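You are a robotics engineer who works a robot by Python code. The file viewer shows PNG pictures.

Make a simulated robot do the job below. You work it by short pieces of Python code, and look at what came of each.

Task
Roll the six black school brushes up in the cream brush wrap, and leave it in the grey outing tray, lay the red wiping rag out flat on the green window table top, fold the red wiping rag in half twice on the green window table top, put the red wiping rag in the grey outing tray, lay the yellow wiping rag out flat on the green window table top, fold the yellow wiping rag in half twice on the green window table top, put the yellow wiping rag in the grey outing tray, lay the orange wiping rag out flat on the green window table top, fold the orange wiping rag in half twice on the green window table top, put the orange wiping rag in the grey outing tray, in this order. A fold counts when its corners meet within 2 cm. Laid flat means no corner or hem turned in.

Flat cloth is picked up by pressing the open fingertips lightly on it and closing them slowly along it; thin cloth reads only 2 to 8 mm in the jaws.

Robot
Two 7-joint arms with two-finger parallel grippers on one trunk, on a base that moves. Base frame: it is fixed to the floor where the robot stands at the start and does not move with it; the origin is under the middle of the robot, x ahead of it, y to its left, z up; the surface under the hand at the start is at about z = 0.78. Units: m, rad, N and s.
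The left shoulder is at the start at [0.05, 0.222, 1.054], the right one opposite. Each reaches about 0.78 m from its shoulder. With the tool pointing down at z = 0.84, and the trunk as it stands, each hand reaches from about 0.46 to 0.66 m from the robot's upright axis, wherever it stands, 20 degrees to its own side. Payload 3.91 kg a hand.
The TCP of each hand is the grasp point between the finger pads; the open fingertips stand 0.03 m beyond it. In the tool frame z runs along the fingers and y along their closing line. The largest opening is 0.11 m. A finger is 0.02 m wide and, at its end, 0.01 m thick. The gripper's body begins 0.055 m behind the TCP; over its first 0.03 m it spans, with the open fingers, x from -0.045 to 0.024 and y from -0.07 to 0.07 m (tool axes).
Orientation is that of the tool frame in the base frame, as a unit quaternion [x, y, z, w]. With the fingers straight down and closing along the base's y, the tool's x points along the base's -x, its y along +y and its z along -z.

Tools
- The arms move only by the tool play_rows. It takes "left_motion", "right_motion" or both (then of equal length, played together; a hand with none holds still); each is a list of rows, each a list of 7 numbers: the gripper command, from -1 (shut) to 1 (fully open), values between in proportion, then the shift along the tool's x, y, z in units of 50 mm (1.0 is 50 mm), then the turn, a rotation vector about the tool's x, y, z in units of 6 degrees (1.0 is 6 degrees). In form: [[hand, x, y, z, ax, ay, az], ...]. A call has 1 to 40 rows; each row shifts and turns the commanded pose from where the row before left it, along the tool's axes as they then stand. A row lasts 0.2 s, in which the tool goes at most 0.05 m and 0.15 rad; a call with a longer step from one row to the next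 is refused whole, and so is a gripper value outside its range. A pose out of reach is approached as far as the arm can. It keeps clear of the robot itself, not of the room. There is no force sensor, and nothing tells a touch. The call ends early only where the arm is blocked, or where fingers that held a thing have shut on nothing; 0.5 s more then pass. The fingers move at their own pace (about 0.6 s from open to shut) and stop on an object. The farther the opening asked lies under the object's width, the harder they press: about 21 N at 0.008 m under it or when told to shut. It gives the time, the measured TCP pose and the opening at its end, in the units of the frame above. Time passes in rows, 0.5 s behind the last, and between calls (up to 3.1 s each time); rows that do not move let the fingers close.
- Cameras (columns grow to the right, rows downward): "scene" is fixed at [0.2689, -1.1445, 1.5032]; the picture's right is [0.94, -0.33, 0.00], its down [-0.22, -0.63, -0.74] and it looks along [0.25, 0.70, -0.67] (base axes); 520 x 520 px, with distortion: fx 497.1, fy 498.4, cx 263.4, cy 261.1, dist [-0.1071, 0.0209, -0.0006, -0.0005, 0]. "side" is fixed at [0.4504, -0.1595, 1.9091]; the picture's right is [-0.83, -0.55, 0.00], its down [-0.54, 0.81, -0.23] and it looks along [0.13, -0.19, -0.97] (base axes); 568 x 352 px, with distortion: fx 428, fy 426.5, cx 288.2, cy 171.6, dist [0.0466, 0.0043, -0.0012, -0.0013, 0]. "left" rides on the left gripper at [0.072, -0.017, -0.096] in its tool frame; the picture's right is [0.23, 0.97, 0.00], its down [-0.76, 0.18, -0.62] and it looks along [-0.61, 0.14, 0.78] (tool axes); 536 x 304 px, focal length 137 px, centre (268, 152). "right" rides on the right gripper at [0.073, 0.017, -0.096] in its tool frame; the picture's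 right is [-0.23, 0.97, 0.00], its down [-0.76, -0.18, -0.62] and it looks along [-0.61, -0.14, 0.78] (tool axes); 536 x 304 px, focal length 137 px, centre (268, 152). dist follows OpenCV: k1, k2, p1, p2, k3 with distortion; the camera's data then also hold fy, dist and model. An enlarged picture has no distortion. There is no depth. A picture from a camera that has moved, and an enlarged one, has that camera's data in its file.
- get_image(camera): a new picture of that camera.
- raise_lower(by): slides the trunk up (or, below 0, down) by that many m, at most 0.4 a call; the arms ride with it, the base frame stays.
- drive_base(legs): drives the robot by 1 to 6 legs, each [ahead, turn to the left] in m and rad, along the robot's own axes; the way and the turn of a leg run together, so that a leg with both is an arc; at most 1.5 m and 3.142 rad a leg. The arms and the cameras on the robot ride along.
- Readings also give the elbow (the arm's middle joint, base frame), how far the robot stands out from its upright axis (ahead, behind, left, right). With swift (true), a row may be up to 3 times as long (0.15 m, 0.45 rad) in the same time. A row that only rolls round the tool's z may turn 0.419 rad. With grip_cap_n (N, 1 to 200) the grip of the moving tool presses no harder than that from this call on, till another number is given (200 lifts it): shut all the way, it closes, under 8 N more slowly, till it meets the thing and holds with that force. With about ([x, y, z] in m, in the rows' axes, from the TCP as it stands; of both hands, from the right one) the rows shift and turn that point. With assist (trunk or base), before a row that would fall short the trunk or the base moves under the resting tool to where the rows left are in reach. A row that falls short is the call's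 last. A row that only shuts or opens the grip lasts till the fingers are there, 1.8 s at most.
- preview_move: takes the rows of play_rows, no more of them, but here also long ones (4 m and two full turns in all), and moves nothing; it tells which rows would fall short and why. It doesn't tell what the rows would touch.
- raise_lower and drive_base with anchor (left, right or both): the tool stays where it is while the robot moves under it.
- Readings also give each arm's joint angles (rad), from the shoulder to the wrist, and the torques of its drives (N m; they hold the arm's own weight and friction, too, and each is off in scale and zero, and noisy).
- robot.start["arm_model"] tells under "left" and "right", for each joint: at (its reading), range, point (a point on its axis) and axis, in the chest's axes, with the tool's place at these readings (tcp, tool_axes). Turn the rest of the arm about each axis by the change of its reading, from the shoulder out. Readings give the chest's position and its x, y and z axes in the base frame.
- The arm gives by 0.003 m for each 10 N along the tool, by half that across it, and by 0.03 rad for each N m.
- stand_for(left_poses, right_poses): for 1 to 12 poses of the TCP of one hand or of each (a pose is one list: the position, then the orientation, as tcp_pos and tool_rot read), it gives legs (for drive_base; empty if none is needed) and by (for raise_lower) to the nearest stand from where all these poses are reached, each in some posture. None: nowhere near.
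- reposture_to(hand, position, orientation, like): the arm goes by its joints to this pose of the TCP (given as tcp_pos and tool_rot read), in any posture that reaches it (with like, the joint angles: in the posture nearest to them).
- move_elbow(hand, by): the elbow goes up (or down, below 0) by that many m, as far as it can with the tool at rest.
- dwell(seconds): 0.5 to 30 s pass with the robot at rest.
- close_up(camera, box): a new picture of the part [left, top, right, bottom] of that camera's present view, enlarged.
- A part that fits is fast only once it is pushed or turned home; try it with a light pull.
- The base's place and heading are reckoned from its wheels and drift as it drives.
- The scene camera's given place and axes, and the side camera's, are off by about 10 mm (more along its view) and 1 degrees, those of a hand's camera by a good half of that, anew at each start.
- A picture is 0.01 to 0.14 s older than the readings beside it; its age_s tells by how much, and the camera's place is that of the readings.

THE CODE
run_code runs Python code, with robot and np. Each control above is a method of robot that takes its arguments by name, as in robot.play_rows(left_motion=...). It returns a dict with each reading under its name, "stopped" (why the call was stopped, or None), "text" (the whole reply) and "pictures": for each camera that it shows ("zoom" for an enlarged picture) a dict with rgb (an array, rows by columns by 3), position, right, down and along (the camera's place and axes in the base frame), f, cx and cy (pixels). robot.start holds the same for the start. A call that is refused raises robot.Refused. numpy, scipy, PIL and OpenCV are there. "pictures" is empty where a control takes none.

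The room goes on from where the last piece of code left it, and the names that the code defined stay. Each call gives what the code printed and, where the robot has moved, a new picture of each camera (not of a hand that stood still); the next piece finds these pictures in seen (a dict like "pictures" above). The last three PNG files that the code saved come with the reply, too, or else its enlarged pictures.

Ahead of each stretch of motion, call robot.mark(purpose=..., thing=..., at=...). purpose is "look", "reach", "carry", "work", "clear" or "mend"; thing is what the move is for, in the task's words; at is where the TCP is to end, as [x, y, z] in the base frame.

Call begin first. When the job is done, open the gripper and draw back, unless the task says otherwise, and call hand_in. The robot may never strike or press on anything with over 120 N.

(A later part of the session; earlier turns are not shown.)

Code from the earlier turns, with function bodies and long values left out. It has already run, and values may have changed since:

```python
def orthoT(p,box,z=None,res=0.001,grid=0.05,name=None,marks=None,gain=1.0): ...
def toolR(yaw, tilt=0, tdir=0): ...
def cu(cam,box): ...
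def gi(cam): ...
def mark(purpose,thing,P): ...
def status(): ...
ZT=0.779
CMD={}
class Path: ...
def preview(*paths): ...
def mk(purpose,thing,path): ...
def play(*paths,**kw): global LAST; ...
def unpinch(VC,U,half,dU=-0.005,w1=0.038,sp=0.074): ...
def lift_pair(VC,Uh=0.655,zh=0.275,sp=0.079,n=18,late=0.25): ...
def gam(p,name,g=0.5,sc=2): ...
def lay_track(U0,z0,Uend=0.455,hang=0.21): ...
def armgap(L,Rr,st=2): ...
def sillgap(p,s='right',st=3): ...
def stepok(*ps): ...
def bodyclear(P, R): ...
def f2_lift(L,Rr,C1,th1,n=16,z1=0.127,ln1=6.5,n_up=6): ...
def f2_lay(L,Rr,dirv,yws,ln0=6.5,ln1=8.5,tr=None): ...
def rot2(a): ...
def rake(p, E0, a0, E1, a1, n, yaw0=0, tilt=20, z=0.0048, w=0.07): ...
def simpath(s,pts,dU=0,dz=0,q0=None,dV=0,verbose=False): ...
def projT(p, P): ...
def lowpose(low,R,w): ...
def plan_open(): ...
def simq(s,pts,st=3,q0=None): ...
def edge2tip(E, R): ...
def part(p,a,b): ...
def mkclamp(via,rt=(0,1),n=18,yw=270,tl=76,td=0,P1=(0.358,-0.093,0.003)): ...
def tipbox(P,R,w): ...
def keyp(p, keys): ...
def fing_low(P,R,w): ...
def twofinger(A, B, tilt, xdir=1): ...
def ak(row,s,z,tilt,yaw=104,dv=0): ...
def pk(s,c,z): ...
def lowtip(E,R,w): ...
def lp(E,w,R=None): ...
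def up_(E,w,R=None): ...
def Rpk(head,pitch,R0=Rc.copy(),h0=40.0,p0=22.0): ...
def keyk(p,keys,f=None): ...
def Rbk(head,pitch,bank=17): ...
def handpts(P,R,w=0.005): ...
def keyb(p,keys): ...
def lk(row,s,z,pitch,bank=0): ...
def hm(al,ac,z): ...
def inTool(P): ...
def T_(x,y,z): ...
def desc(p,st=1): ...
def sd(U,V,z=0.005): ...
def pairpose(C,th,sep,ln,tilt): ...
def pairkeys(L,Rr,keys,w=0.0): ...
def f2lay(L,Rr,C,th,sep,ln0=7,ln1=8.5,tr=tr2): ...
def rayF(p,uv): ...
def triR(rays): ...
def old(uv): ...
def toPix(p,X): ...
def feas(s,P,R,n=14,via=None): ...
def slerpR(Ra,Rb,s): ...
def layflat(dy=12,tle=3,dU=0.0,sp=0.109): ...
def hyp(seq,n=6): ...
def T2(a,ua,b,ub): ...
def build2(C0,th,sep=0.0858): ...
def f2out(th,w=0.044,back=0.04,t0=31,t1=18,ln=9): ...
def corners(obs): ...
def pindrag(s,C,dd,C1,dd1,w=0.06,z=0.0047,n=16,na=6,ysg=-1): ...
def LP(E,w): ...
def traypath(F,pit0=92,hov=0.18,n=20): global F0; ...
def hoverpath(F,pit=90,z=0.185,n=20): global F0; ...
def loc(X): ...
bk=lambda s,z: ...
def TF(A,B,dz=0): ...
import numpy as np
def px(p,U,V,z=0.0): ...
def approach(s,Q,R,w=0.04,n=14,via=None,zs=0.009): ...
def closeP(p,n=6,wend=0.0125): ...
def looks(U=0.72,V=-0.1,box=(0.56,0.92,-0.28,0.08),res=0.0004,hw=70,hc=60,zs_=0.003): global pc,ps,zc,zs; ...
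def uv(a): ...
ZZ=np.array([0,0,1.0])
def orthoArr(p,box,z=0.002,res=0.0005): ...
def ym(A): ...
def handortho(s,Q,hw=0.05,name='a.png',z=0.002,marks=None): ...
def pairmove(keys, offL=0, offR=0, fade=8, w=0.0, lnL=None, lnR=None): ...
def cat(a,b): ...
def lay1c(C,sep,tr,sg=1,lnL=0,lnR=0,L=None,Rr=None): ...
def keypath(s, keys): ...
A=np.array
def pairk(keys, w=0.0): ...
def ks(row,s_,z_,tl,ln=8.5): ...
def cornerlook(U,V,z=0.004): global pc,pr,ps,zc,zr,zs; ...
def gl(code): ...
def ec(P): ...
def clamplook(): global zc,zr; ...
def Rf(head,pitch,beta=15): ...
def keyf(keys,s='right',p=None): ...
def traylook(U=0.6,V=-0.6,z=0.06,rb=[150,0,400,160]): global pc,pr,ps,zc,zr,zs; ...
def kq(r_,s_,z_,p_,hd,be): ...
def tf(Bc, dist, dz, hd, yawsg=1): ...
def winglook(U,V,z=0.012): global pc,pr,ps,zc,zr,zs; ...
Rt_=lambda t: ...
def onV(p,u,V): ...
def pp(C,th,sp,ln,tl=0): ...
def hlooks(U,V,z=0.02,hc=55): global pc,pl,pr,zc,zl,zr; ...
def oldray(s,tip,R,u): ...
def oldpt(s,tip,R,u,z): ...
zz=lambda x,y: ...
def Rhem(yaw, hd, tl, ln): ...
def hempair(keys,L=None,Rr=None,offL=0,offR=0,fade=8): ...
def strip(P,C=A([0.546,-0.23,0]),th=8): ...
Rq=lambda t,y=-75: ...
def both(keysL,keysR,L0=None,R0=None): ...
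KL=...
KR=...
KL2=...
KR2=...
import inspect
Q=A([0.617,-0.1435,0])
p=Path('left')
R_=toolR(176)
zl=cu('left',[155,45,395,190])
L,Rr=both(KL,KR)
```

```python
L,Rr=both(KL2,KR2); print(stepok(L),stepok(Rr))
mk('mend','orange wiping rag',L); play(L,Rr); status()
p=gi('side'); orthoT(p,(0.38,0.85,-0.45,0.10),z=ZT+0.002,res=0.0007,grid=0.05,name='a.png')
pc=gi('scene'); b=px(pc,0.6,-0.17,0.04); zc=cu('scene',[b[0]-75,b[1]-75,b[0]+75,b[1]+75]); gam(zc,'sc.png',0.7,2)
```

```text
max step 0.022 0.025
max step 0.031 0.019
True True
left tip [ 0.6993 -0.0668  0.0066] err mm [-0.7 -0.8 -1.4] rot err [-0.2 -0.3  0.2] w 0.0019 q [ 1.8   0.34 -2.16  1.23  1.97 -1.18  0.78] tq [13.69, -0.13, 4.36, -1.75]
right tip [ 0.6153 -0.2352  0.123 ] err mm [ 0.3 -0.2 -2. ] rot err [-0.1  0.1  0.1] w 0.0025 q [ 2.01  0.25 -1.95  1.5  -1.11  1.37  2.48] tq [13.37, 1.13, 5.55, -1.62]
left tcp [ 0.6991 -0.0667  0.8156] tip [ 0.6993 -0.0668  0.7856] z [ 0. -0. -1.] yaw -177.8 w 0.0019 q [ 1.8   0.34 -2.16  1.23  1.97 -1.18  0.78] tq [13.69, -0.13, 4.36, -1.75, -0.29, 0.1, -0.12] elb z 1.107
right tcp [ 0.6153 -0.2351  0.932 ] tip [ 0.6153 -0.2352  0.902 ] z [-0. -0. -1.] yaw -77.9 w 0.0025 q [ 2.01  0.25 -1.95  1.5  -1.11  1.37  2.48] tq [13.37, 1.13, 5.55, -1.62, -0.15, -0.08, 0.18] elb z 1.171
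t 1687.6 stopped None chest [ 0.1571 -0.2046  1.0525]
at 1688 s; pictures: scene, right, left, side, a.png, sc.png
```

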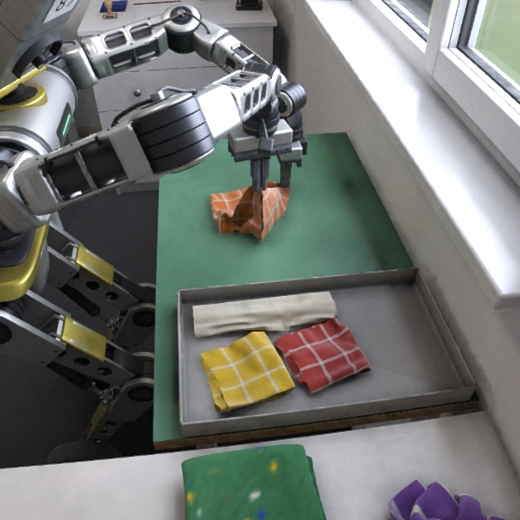

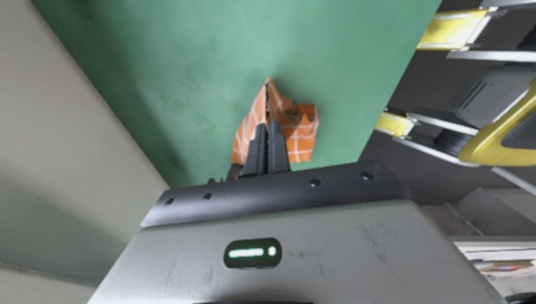

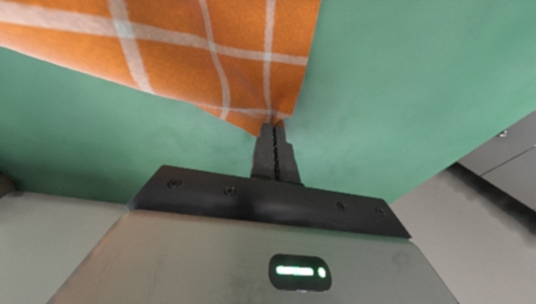

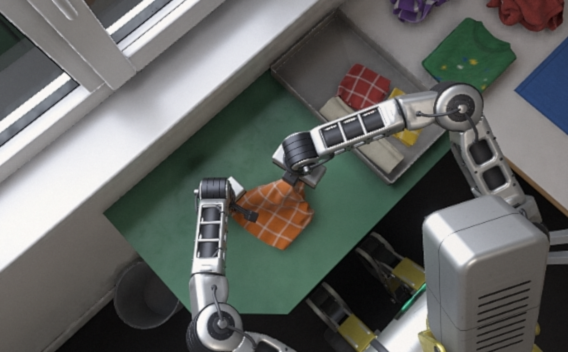

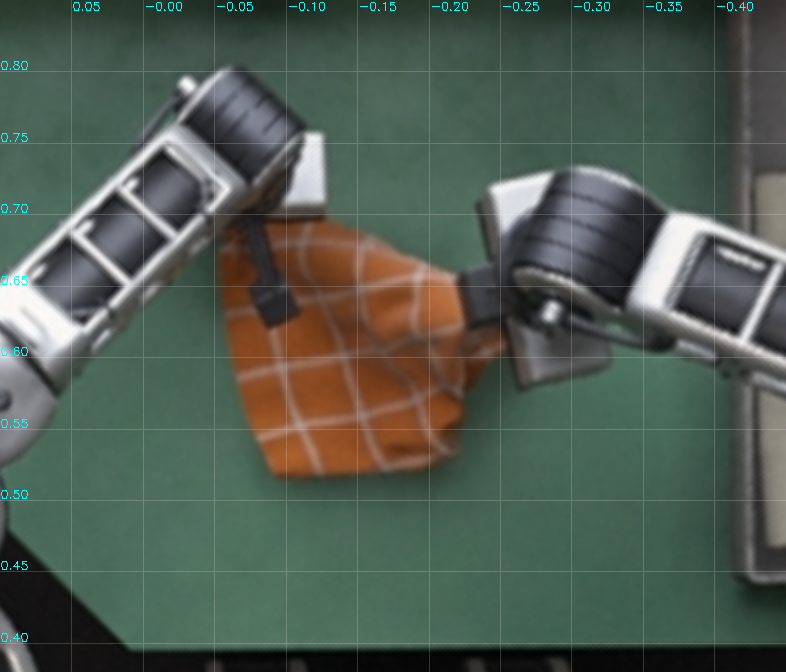

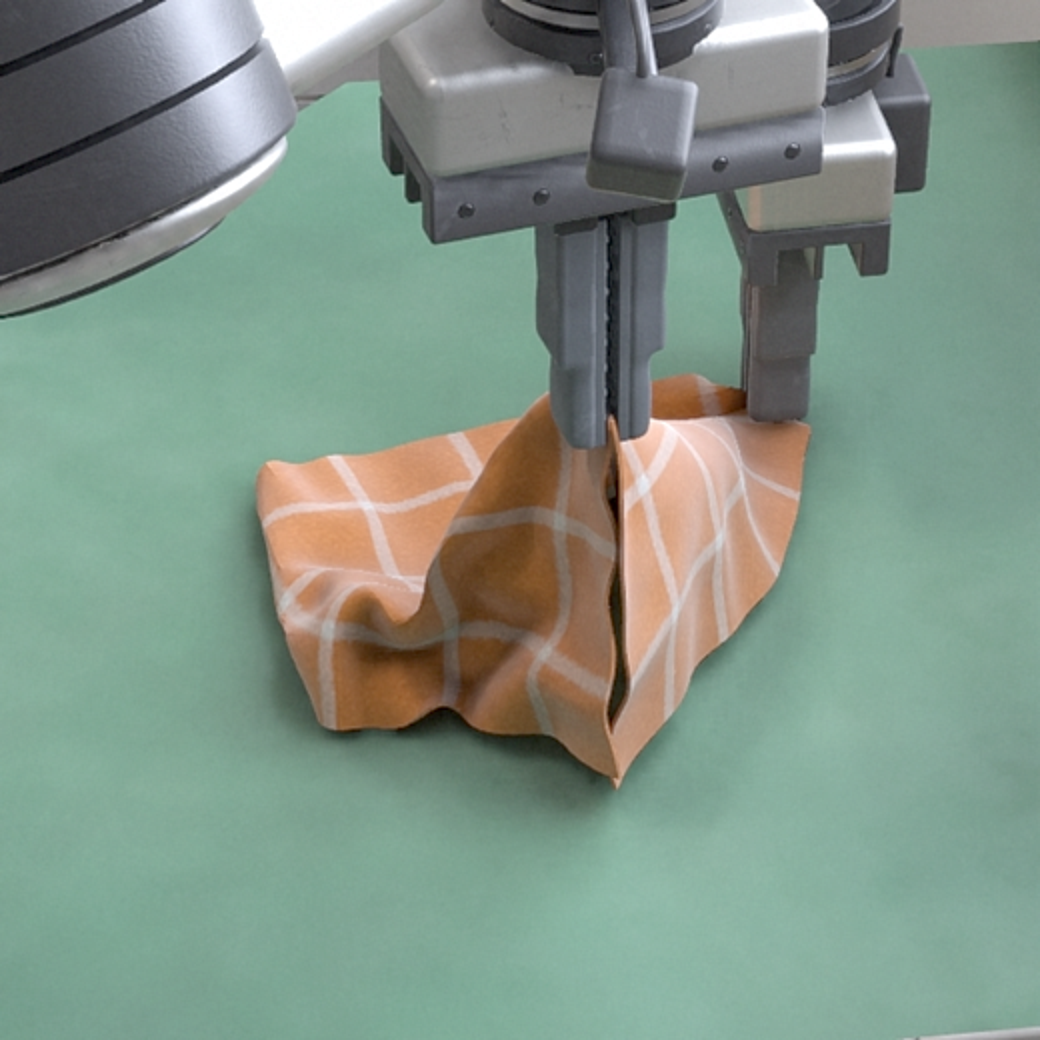

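```python
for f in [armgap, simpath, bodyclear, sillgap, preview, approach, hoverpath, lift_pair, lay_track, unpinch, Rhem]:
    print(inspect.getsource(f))
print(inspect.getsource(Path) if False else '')
pr=gi('right'); zr=cu('right',[215,60,335,180]); gam(zr,'r.png',0.7,2)
ps=gi('side'); a=px(ps,0.6,-0.17,0.02); zs=cu('side',[a[0]-50,a[1]-45,a[0]+50,a[1]+45]); gam(zs,'o1.png',0.7,2)
pl=gi('left'); gam(pl,'l.png',0.8,2)
```

```text
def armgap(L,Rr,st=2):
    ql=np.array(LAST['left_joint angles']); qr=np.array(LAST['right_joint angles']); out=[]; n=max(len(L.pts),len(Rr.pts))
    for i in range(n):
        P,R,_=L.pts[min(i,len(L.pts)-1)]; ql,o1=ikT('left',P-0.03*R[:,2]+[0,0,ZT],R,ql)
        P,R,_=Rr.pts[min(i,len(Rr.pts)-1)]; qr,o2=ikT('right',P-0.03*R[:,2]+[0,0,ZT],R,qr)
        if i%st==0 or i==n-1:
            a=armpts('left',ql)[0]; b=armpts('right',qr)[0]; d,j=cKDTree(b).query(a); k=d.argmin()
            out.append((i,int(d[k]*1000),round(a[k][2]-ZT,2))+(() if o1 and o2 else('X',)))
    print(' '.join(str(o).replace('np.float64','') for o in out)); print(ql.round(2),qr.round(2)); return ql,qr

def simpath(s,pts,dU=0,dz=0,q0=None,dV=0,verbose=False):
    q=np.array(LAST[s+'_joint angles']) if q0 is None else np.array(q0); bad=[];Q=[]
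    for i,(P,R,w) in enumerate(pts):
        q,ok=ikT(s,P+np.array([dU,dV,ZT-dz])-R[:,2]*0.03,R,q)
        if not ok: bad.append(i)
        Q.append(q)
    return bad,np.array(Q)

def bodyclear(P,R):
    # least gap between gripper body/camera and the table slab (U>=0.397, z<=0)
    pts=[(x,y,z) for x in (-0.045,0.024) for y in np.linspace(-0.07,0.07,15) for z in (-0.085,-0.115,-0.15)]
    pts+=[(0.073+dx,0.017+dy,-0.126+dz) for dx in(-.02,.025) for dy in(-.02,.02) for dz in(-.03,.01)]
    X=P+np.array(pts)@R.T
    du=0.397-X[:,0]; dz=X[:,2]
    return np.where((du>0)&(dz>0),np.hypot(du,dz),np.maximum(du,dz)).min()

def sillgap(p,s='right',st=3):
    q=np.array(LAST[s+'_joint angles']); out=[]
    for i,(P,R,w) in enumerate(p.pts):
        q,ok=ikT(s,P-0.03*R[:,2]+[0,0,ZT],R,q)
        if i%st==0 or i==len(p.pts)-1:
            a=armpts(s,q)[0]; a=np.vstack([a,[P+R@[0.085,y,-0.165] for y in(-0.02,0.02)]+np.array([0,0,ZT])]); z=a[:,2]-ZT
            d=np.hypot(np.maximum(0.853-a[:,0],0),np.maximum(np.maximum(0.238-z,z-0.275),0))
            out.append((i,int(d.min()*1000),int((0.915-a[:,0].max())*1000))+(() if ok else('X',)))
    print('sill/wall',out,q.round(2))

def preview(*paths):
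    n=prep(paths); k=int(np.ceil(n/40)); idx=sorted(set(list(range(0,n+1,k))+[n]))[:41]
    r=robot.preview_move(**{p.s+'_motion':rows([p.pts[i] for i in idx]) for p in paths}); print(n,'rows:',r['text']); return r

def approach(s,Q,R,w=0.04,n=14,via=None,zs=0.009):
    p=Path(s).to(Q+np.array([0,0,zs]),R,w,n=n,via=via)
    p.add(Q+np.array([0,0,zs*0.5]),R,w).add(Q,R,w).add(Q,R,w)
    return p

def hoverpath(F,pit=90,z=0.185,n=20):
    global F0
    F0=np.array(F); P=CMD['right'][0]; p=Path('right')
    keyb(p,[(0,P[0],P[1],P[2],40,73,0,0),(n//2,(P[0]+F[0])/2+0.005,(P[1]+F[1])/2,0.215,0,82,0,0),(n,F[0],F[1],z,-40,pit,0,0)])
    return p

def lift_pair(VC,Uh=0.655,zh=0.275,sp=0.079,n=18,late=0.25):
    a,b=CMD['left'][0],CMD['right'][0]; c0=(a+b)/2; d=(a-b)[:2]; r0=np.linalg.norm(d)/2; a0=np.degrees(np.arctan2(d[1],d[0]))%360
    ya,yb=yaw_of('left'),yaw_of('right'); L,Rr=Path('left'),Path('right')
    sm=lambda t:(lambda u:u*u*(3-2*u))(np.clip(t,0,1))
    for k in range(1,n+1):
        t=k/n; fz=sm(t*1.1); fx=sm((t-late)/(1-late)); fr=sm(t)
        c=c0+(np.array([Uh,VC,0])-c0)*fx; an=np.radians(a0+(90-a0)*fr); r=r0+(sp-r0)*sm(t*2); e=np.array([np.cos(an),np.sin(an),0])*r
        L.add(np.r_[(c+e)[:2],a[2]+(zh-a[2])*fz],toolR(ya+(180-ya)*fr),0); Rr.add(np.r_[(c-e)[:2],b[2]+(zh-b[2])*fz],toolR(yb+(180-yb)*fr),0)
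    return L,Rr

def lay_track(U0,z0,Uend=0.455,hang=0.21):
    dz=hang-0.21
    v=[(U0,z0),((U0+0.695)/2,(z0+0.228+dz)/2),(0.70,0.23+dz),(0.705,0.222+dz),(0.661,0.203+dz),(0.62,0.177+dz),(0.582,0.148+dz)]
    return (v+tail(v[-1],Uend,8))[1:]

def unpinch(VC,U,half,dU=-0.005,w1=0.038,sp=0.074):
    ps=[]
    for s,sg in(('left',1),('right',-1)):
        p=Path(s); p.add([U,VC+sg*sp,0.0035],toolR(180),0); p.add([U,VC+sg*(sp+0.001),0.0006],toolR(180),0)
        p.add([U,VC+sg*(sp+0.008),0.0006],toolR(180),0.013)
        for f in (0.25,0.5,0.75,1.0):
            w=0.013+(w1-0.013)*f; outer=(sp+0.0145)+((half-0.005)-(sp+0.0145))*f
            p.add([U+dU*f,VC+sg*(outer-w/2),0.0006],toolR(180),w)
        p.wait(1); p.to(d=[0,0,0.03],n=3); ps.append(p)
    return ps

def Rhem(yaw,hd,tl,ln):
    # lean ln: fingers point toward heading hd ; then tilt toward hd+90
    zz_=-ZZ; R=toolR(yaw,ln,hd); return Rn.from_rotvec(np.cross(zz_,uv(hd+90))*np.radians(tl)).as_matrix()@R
at 1688 s; pictures: r.png, o1.png, l.png
```

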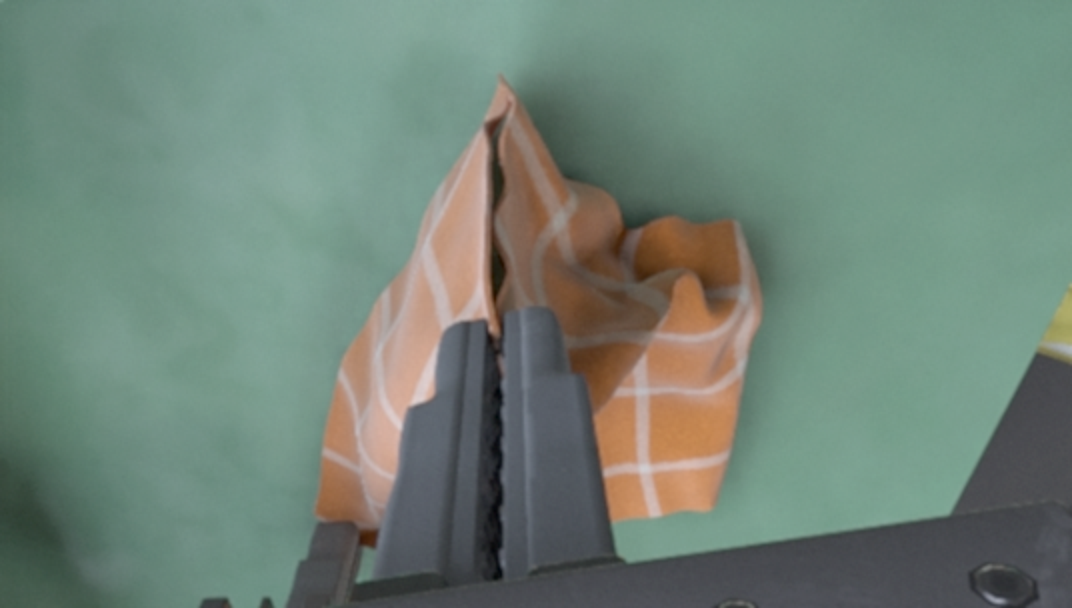

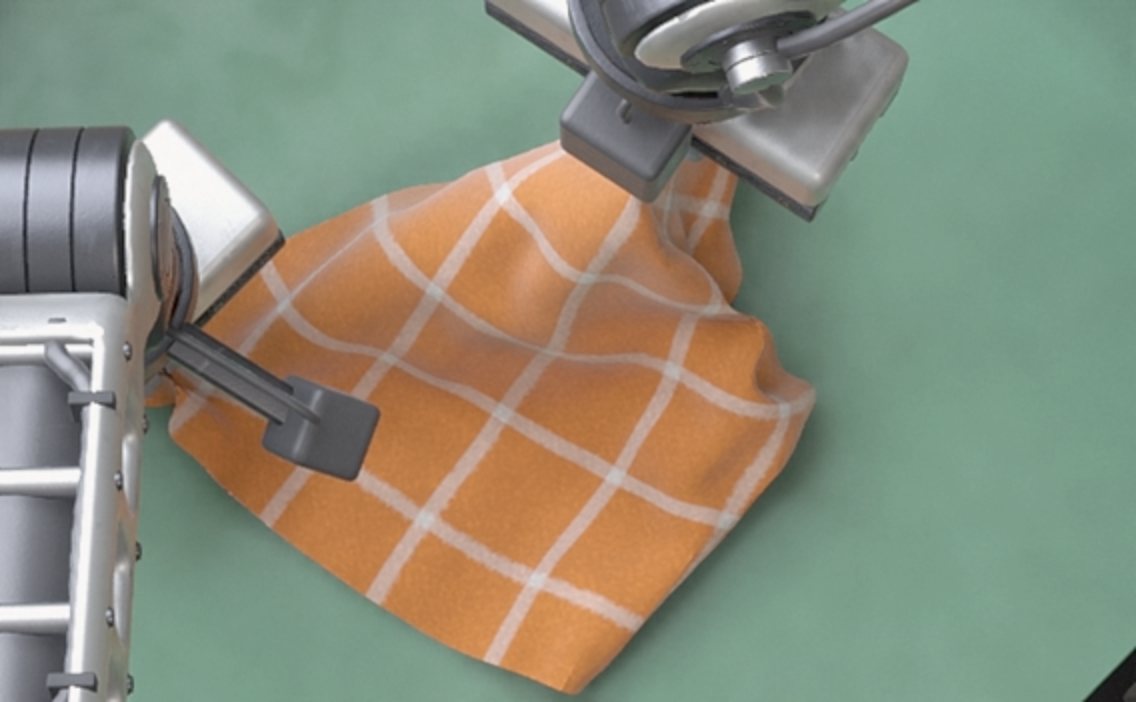

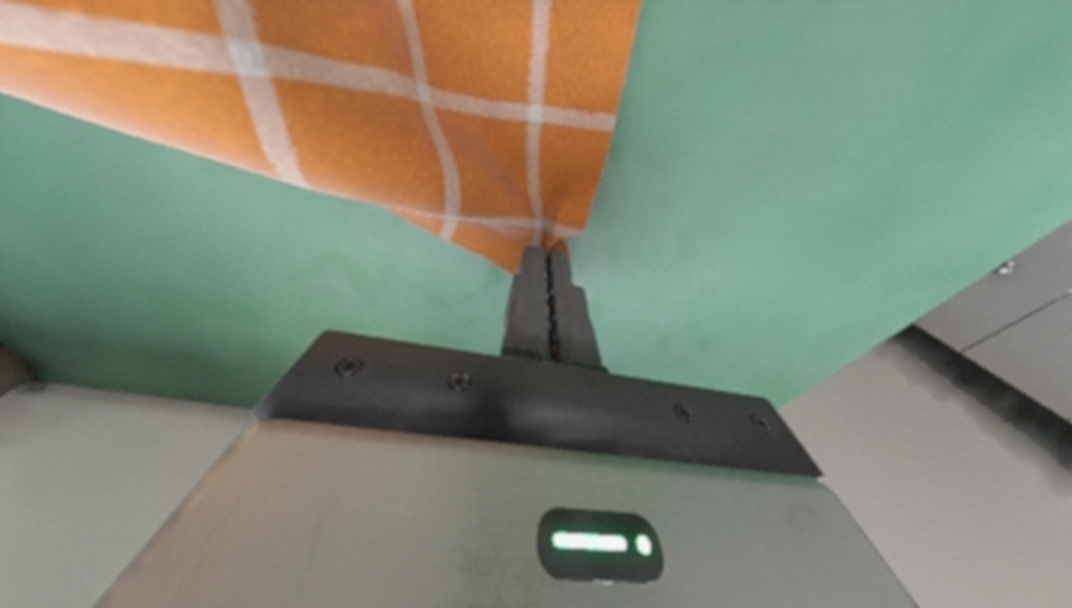

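```python
KR3=[(4,A([0.609,-0.208,0.098]),toolR(-78,10,-78),0.0),(8,A([0.601,-0.173,0.058]),toolR(-78,20,-78),0.0),(11,A([0.597,-0.153,0.034]),toolR(-78,22,-78),0.0)]
KL3=[(7,A([0.713,-0.058,0.012]),toolR(176,32,-100),0.0),(11,A([0.718,-0.055,0.012]),toolR(176,34,-100),0.0)]
L,Rr=both(KL3,KR3); print(stepok(L),stepok(Rr)); armgap(L,Rr,1); r=preview(L,Rr); print(bodyclear(*L.end[:2])); sillgap(L,'left')
```

```text
max step 0.081 0.005
max step 0.044 0.015
True True
(0, 85, (0.23)) (1, 87, (0.15)) (2, 83, (0.15)) (3, 81, (0.16)) (4, 81, (0.16)) (5, 78, (0.14)) (6, 73, (0.12)) (7, 68, (0.12)) (8, 60, (0.12)) (9, 57, (0.12)) (10, 55, (0.12)) (11, 54, (0.12))
[ 1.55  0.53 -1.85  0.94  2.34 -1.25  0.14] [ 1.86 -0.3  -2.11  1.14 -1.21  1.5   2.65]
11 rows: every row is in reach
0.040908801761494626
sill/wall [(0, 104, 165), (3, 93, 153), (6, 89, 143), (9, 90, 138), (11, 87, 135)] [ 1.55  0.53 -1.85  0.94  2.34 -1.25  0.14]
at 1688 s; pictures: scene, side
```

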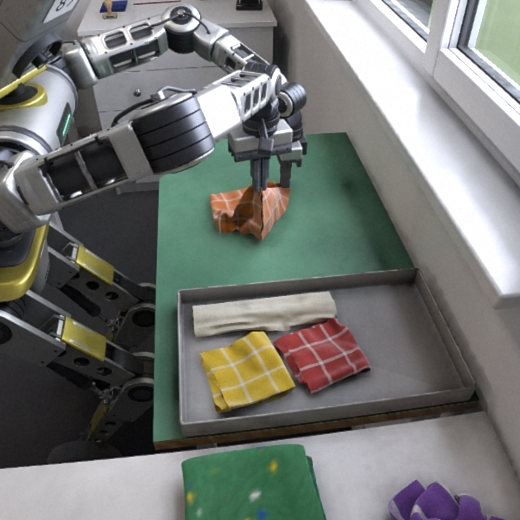

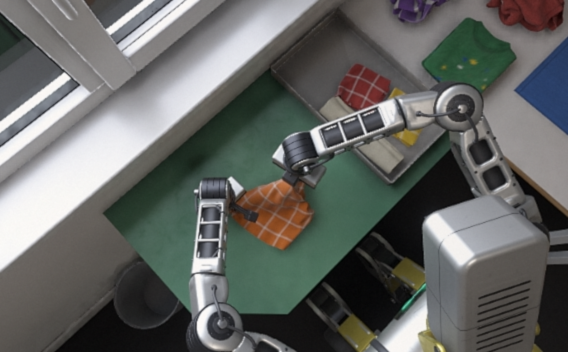

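```python
mk('mend','orange wiping rag',Rr); play(L,Rr)
def L3(U,V,z=0.02,hc=70):
    global zr,zs,zc,pr,ps,pc
    pr=gi('right'); gam(pr,'r.png',0.8,2)
    ps=gi('side'); orthoT(ps,(U-0.2,U+0.2,V-0.22,V+0.22),z=ZT+0.002,res=0.0006,grid=0.05,name='a.png')
    pc=gi('scene'); b=px(pc,U,V,z); zc=cu('scene',[b[0]-hc,b[1]-hc,b[0]+hc,b[1]+hc]); gam(zc,'sc.png',0.7,2)
L3(0.6,-0.17)
```

```text
left tip [ 0.7168 -0.0562  0.0105] err mm [-1.2 -1.2 -1.5] rot err [0.  0.1 0.2] w 0.0019 q [ 1.52  0.54 -1.81  0.94  2.31 -1.26  0.16] tq [15.01, 0.13, 4.9, -0.41]
right tip [ 0.5972 -0.1532  0.0326] err mm [ 0.2 -0.2 -1.4] rot err [ 0.1 -0.3  0.3] w 0.0025 q [ 1.86 -0.3  -2.11  1.14 -1.22  1.49  2.66] tq [12.52, 2.3, 4.2, -2.33]
at 1690 s; pictures: scene, right, left, side, r.png, a.png, sc.png
```

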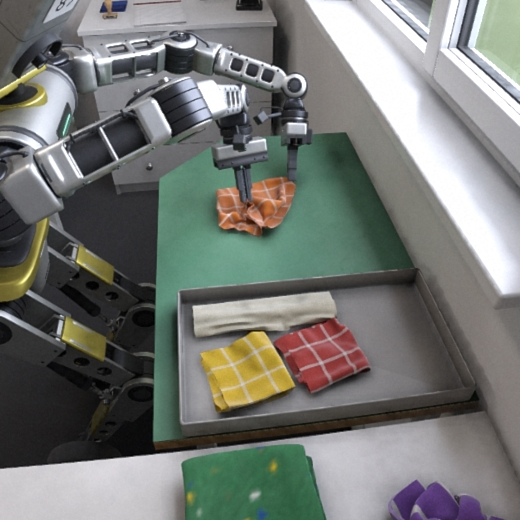

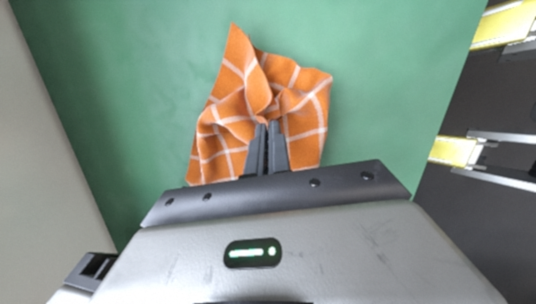

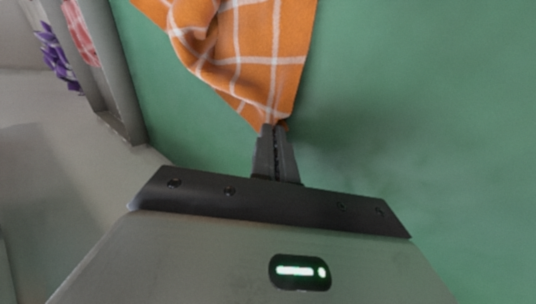

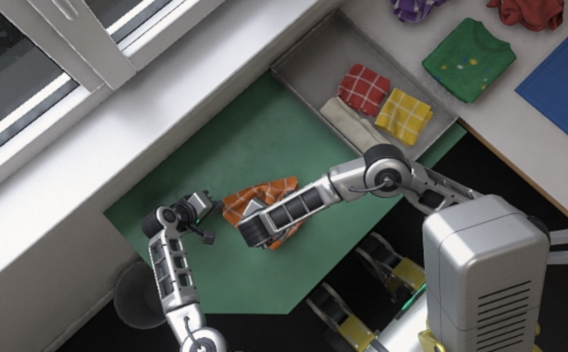

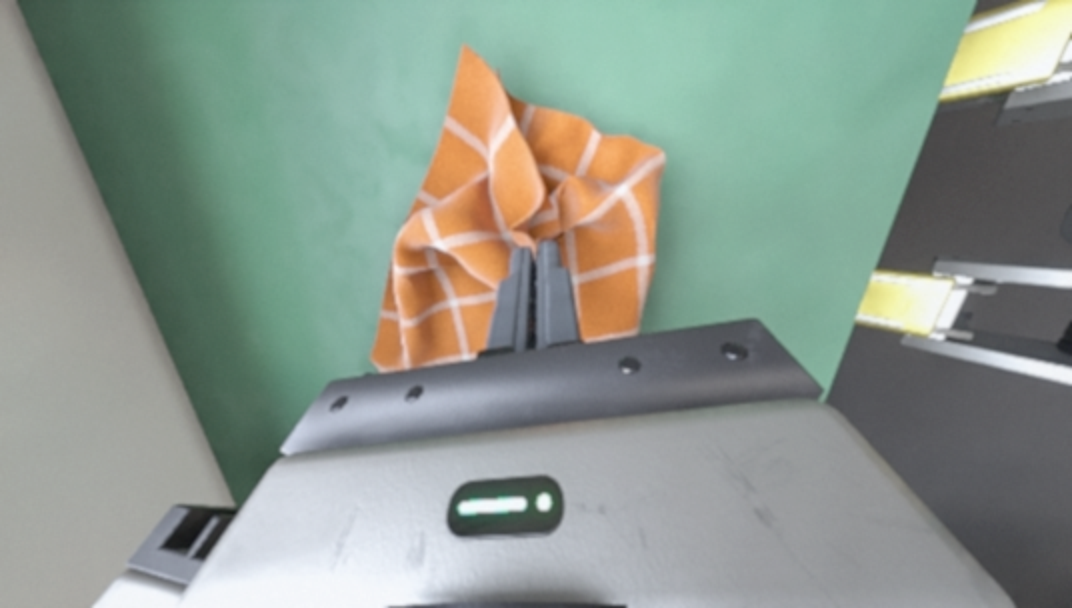

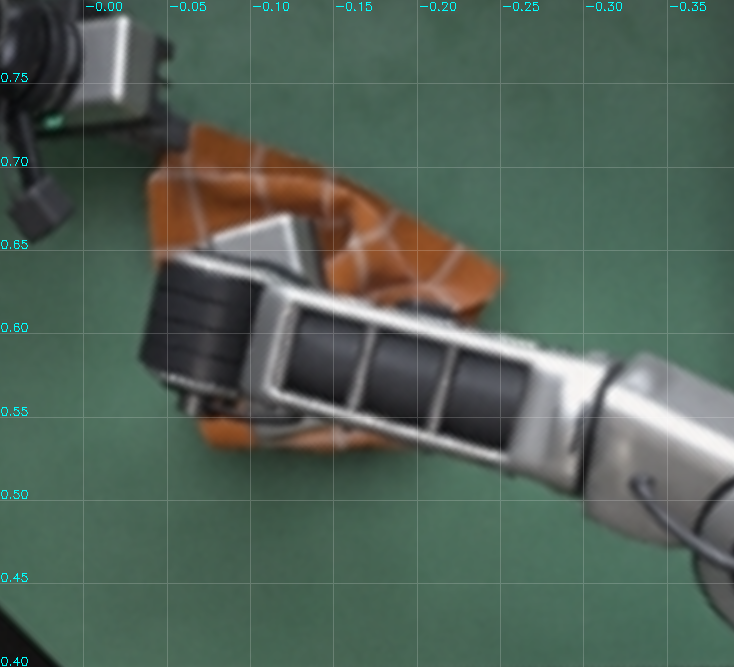

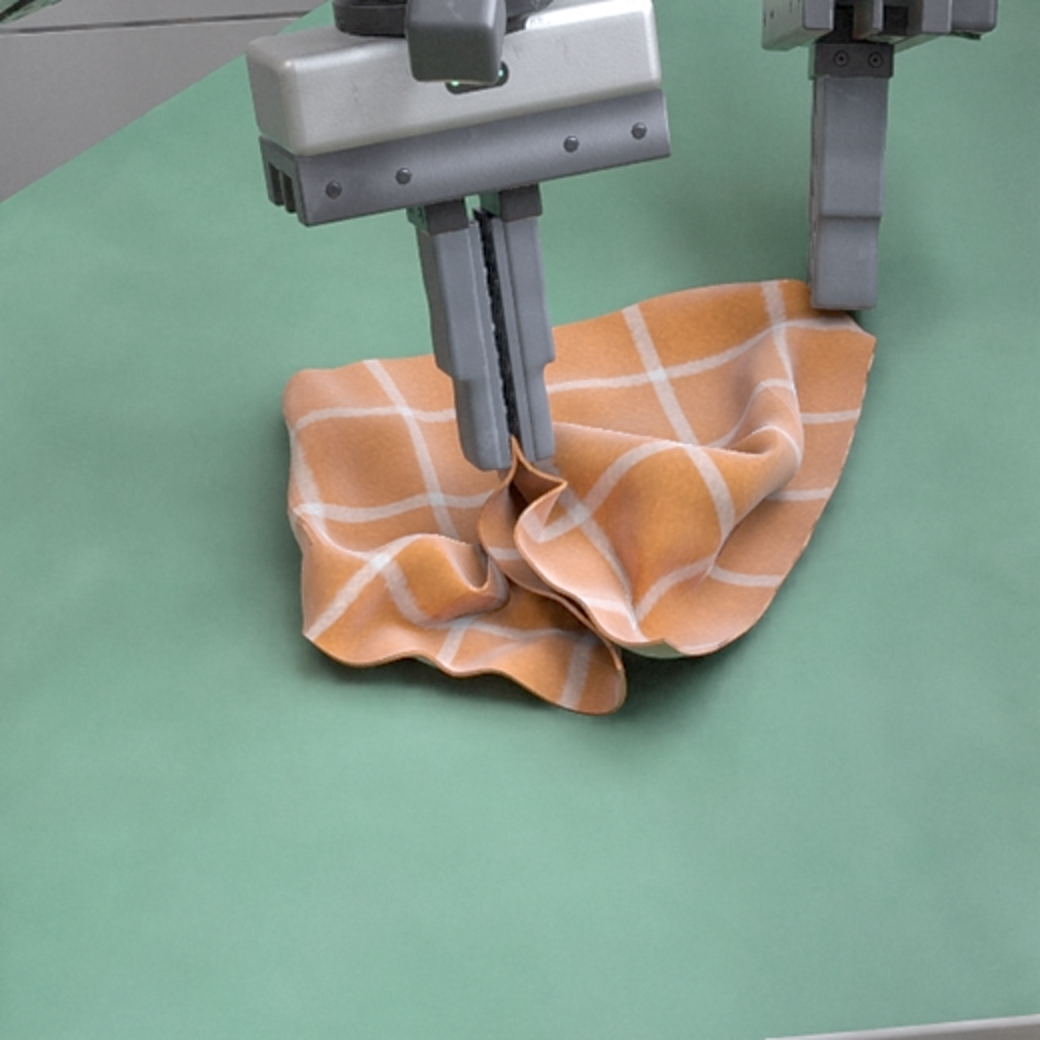

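```python
KL4=[(8,A([0.722,0.004,0.011]),toolR(170,10,-100),0.0),(10,A([0.722,0.008,0.010]),toolR(168,5,-100),0.0)]
KR4=[(6,A([0.574,-0.152,0.027]),toolR(-62,10,-70),0.0),(10,A([0.563,-0.152,0.014]),toolR(-50,0,-70),0.0)]
L,Rr=both(KL4,KR4); print(stepok(L),stepok(Rr)); armgap(L,Rr,1); r=preview(L,Rr)
print([round(np.linalg.norm(a[0]-b[0]),3) for a,b in zip(L.pts,Rr.pts)])
if 'short' not in r['text']:
    mk('mend','orange wiping rag',L); play(L,Rr); L3(0.62,-0.13)
```

```text
max step 0.054 0.01
max step 0.068 0.005
True True
(0, 54, (0.12)) (1, 62, (0.12)) (2, 70, (0.12)) (3, 76, (0.13)) (4, 82, (0.13)) (5, 86, (0.13)) (6, 90, (0.13)) (7, 93, (0.13)) (8, 95, (0.13)) (9, 97, (0.13)) (10, 99, (0.13))
[ 1.72  0.51 -2.03  1.1   1.96 -1.26  0.28] [ 1.81  0.02 -1.99  1.53 -1.29  1.18  2.27]
10 rows: every row is in reach
[np.float64(0.157), np.float64(0.168), np.float64(0.178), np.float64(0.187), np.float64(0.196), np.float64(0.203), np.float64(0.21), np.float64(0.215), np.float64(0.219), np.float64(0.223), np.float64(0.226)]
left tip [0.7213 0.0075 0.0092] err mm [-0.7 -0.5 -0.8] rot err [ 0.2 -0.2  0. ] w 0.0019 q [ 1.73  0.51 -2.06  1.11  1.97 -1.24  0.29] tq [14.26, 0.0, 4.6, -1.81]
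right tip [ 0.5632 -0.1522  0.0132] err mm [ 0.2 -0.2 -0.8] rot err [-0.  -0.4 -0.3] w 0.0025 q [ 1.81  0.02 -1.99  1.53 -1.3   1.18  2.28] tq [12.16, 1.5, 5.55, -0.37]
at 1693 s; pictures: scene, right, left, side, r.png, a.png, sc.png
```

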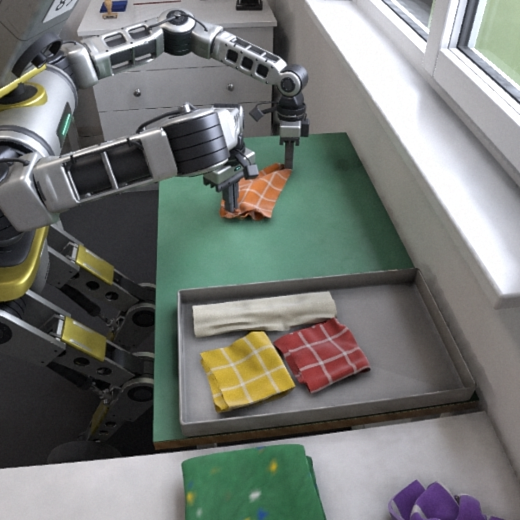

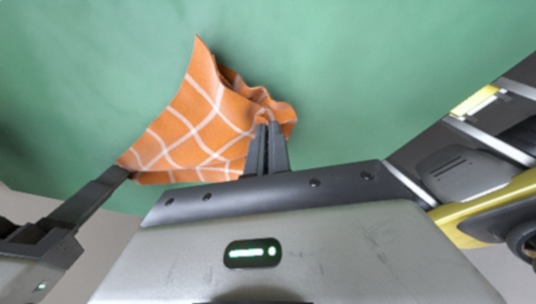

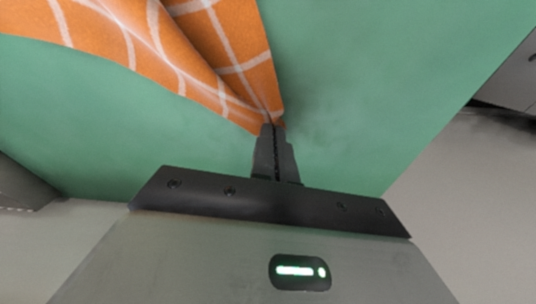

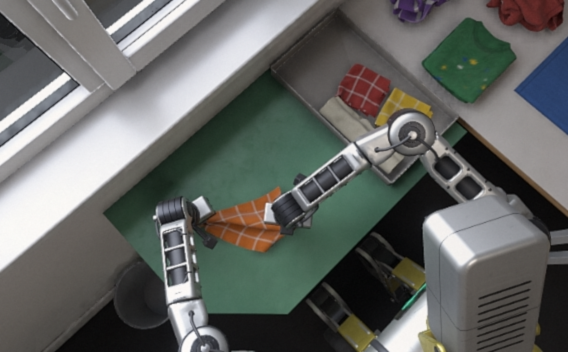

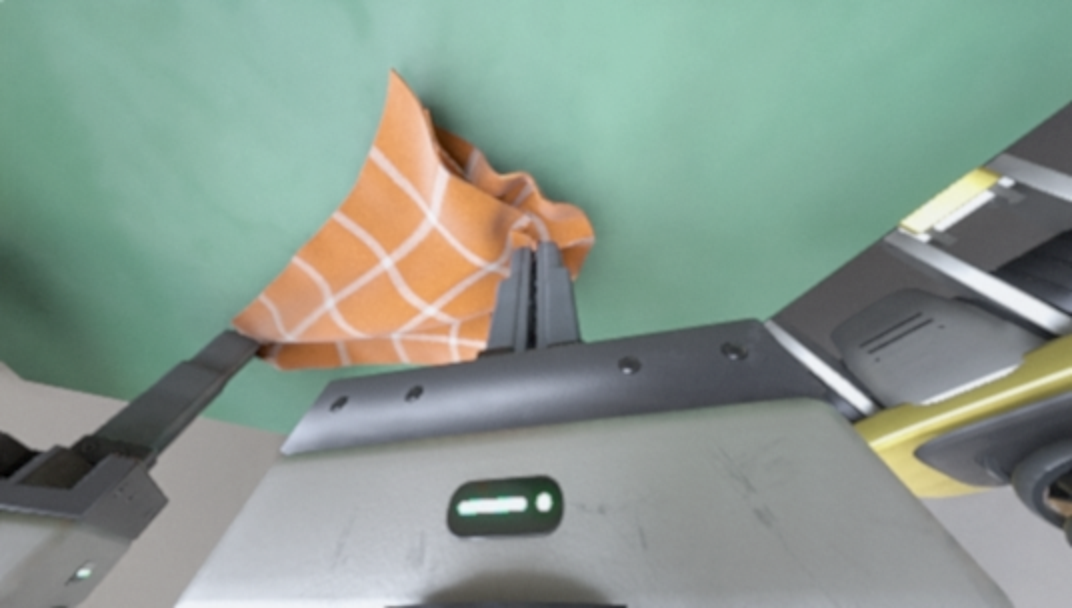

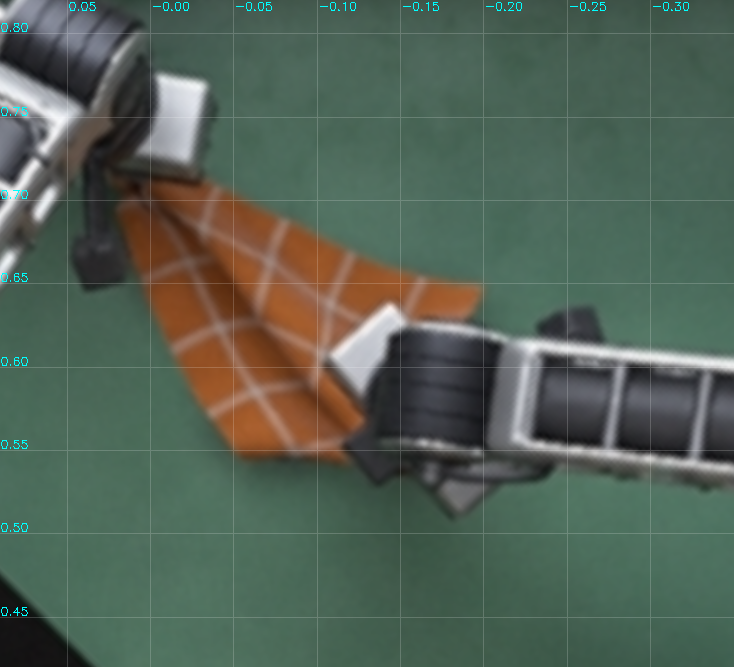

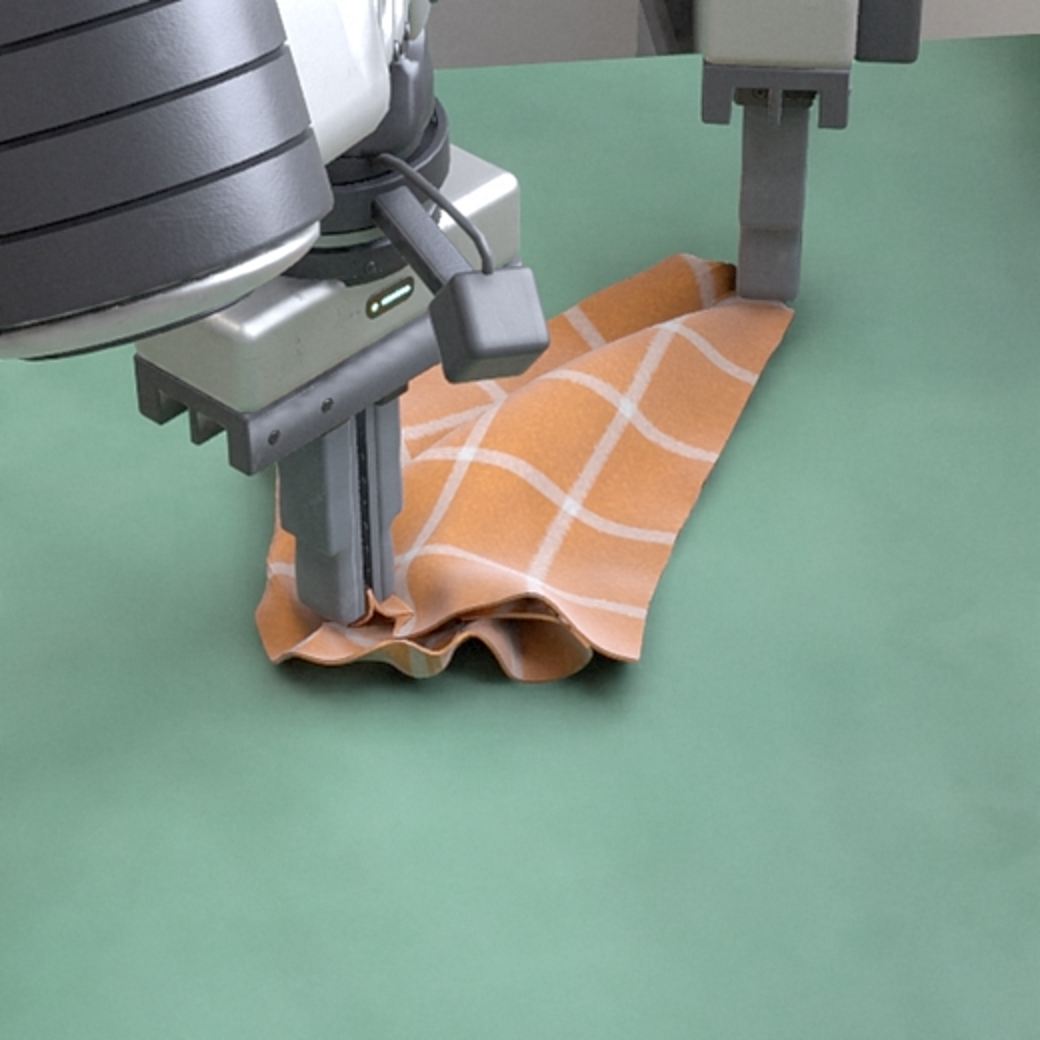

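```python
p=Path('right'); P,R,_=CMD['right']
p.add(P,R,0.014).add(P,R,0.028).add(P+ZZ*0.008,R,0.03).add(P+ZZ*0.024,R,0.03).add(P+A([0.004,0,0.04]),R,0.03)
p.to(A([0.648,-0.176,0.04]),toolR(-7),0.03,n=8,via=[A([0.61,-0.165,0.065])])
print(stepok(p)); armgap(Path('left'),p,2)
mk('mend','orange wiping rag',p); play(p); L3(0.63,-0.15,hc=55); handortho('right',A([0.64,-0.176]),0.06,'a.png');
```

```text
max step 0.094 0.016
True
(0, 98, (0.13)) (2, 98, (0.13)) (4, 98, (0.13)) (6, 97, (0.13)) (8, 90, (0.13)) (10, 82, (0.13)) (12, 78, (0.13)) (13, 76, (0.13))
[ 1.72  0.5  -2.05  1.1   1.97 -1.25  0.28] [ 1.74  0.04 -1.89  1.19 -1.29  1.35  1.22]
right tip [ 0.6478 -0.1762  0.0385] err mm [-0.2 -0.2 -1.5] rot err [-0.1  0.1 -0.1] w 0.0285 q [ 1.74  0.04 -1.89  1.19 -1.3   1.35  1.22] tq [14.02, 1.75, 5.28, -0.74]
at 1706 s; pictures: scene, right, side, r.png, sc.png, a.png
```

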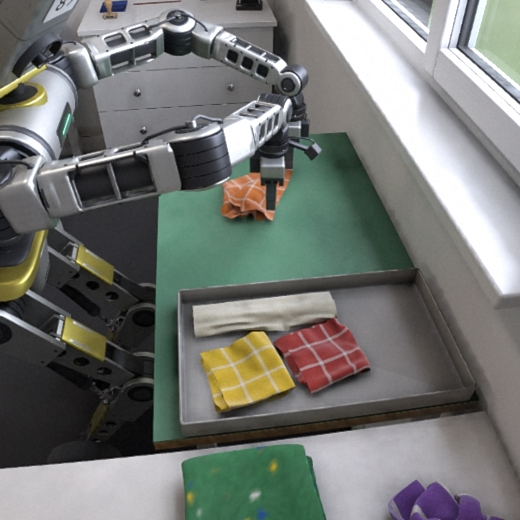

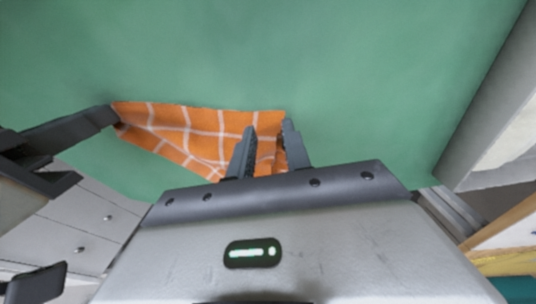

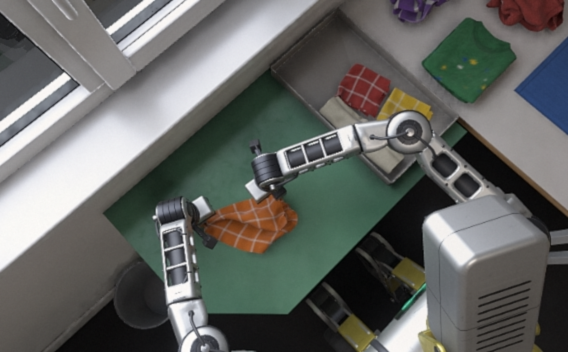

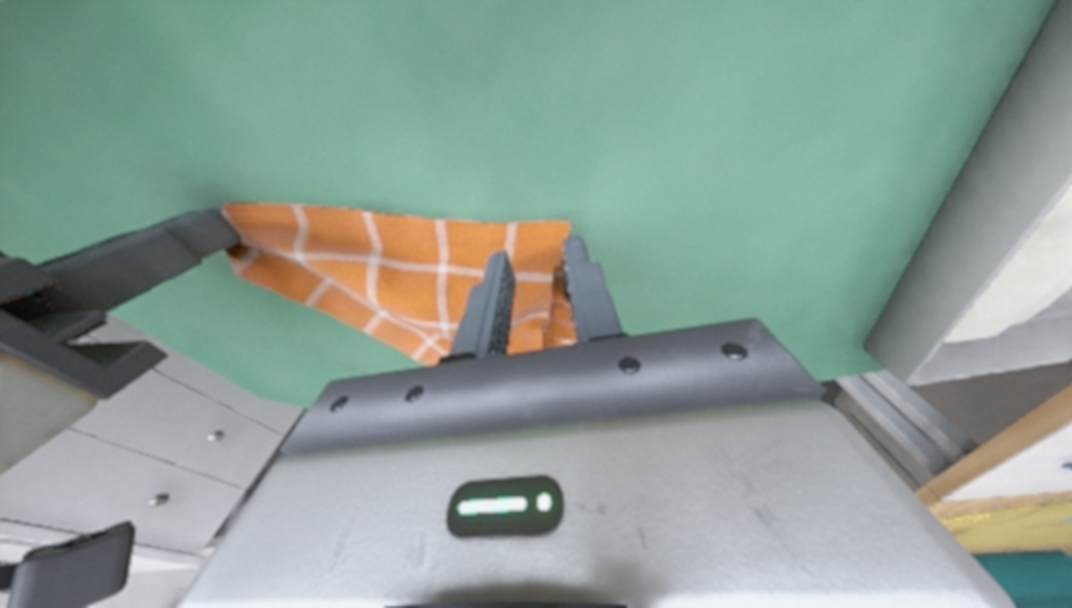

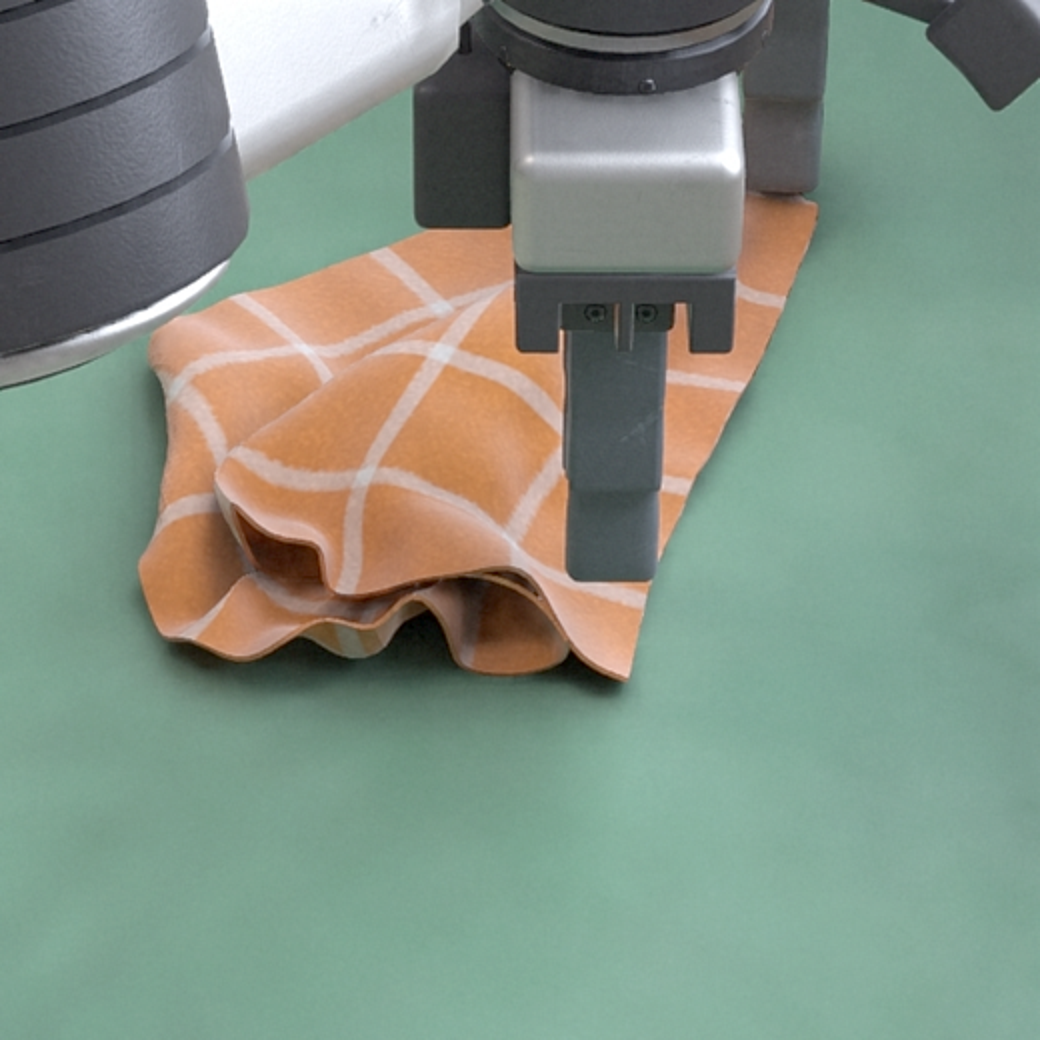

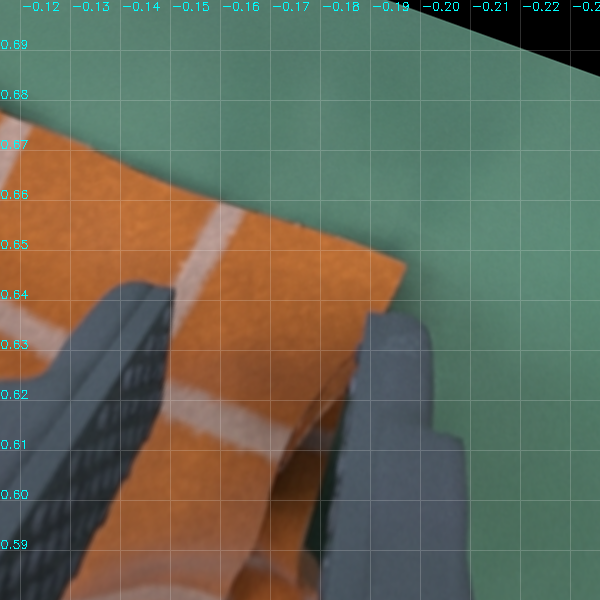

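```python
Q=A([0.652,-0.1735,0]); p=Path('right'); R_=toolR(-19)
p.add(Q*[1,1,0]+A([0.0,0,0.028]),toolR(-13),0.03).add(Q+ZZ*0.016,R_,0.03).add(Q+ZZ*0.007,R_,0.03).add(Q,R_,0.03).wait(1); closeP(p,5); p.wait(1)
print(stepok(p))
mk('reach','orange wiping rag',p); r=play(p); status()
L3(0.63,-0.15,hc=45)
```

```text
max step 0.105 0.013
True
right tip [ 0.6527 -0.1734  0.0027] err mm [0.7 0.1 2.7] rot err [-0.  -0.3 -0.3] w 0.0047 q [ 1.67  0.01 -1.94  1.14 -1.32  1.29  1.42] tq [11.38, 0.57, 3.02, -0.41]
left tcp [0.7213 0.0097 0.8181] tip [0.7209 0.0072 0.7882] z [-0.01 -0.08 -1.  ] yaw 168.0 w 0.0019 q [ 1.72  0.51 -2.05  1.11  1.97 -1.24  0.28] tq [14.54, 0.41, 4.12, -2.2, -0.44, 0.02, -0.13] elb z 1.085
right tcp [ 0.6525 -0.1734  0.8117] tip [ 0.6527 -0.1734  0.7817] z [ 0.01 -0.   -1.  ] yaw -19.3 w 0.0047 q [ 1.67  0.01 -1.94  1.14 -1.32  1.29  1.42] tq [11.38, 0.57, 3.02, -0.41, -0.05, 0.3, 0.07] elb z 1.077
t 1713.7 stopped None chest [ 0.1567 -0.2048  1.0533]
at 1714 s; pictures: scene, right, side, r.png, a.png, sc.png
```

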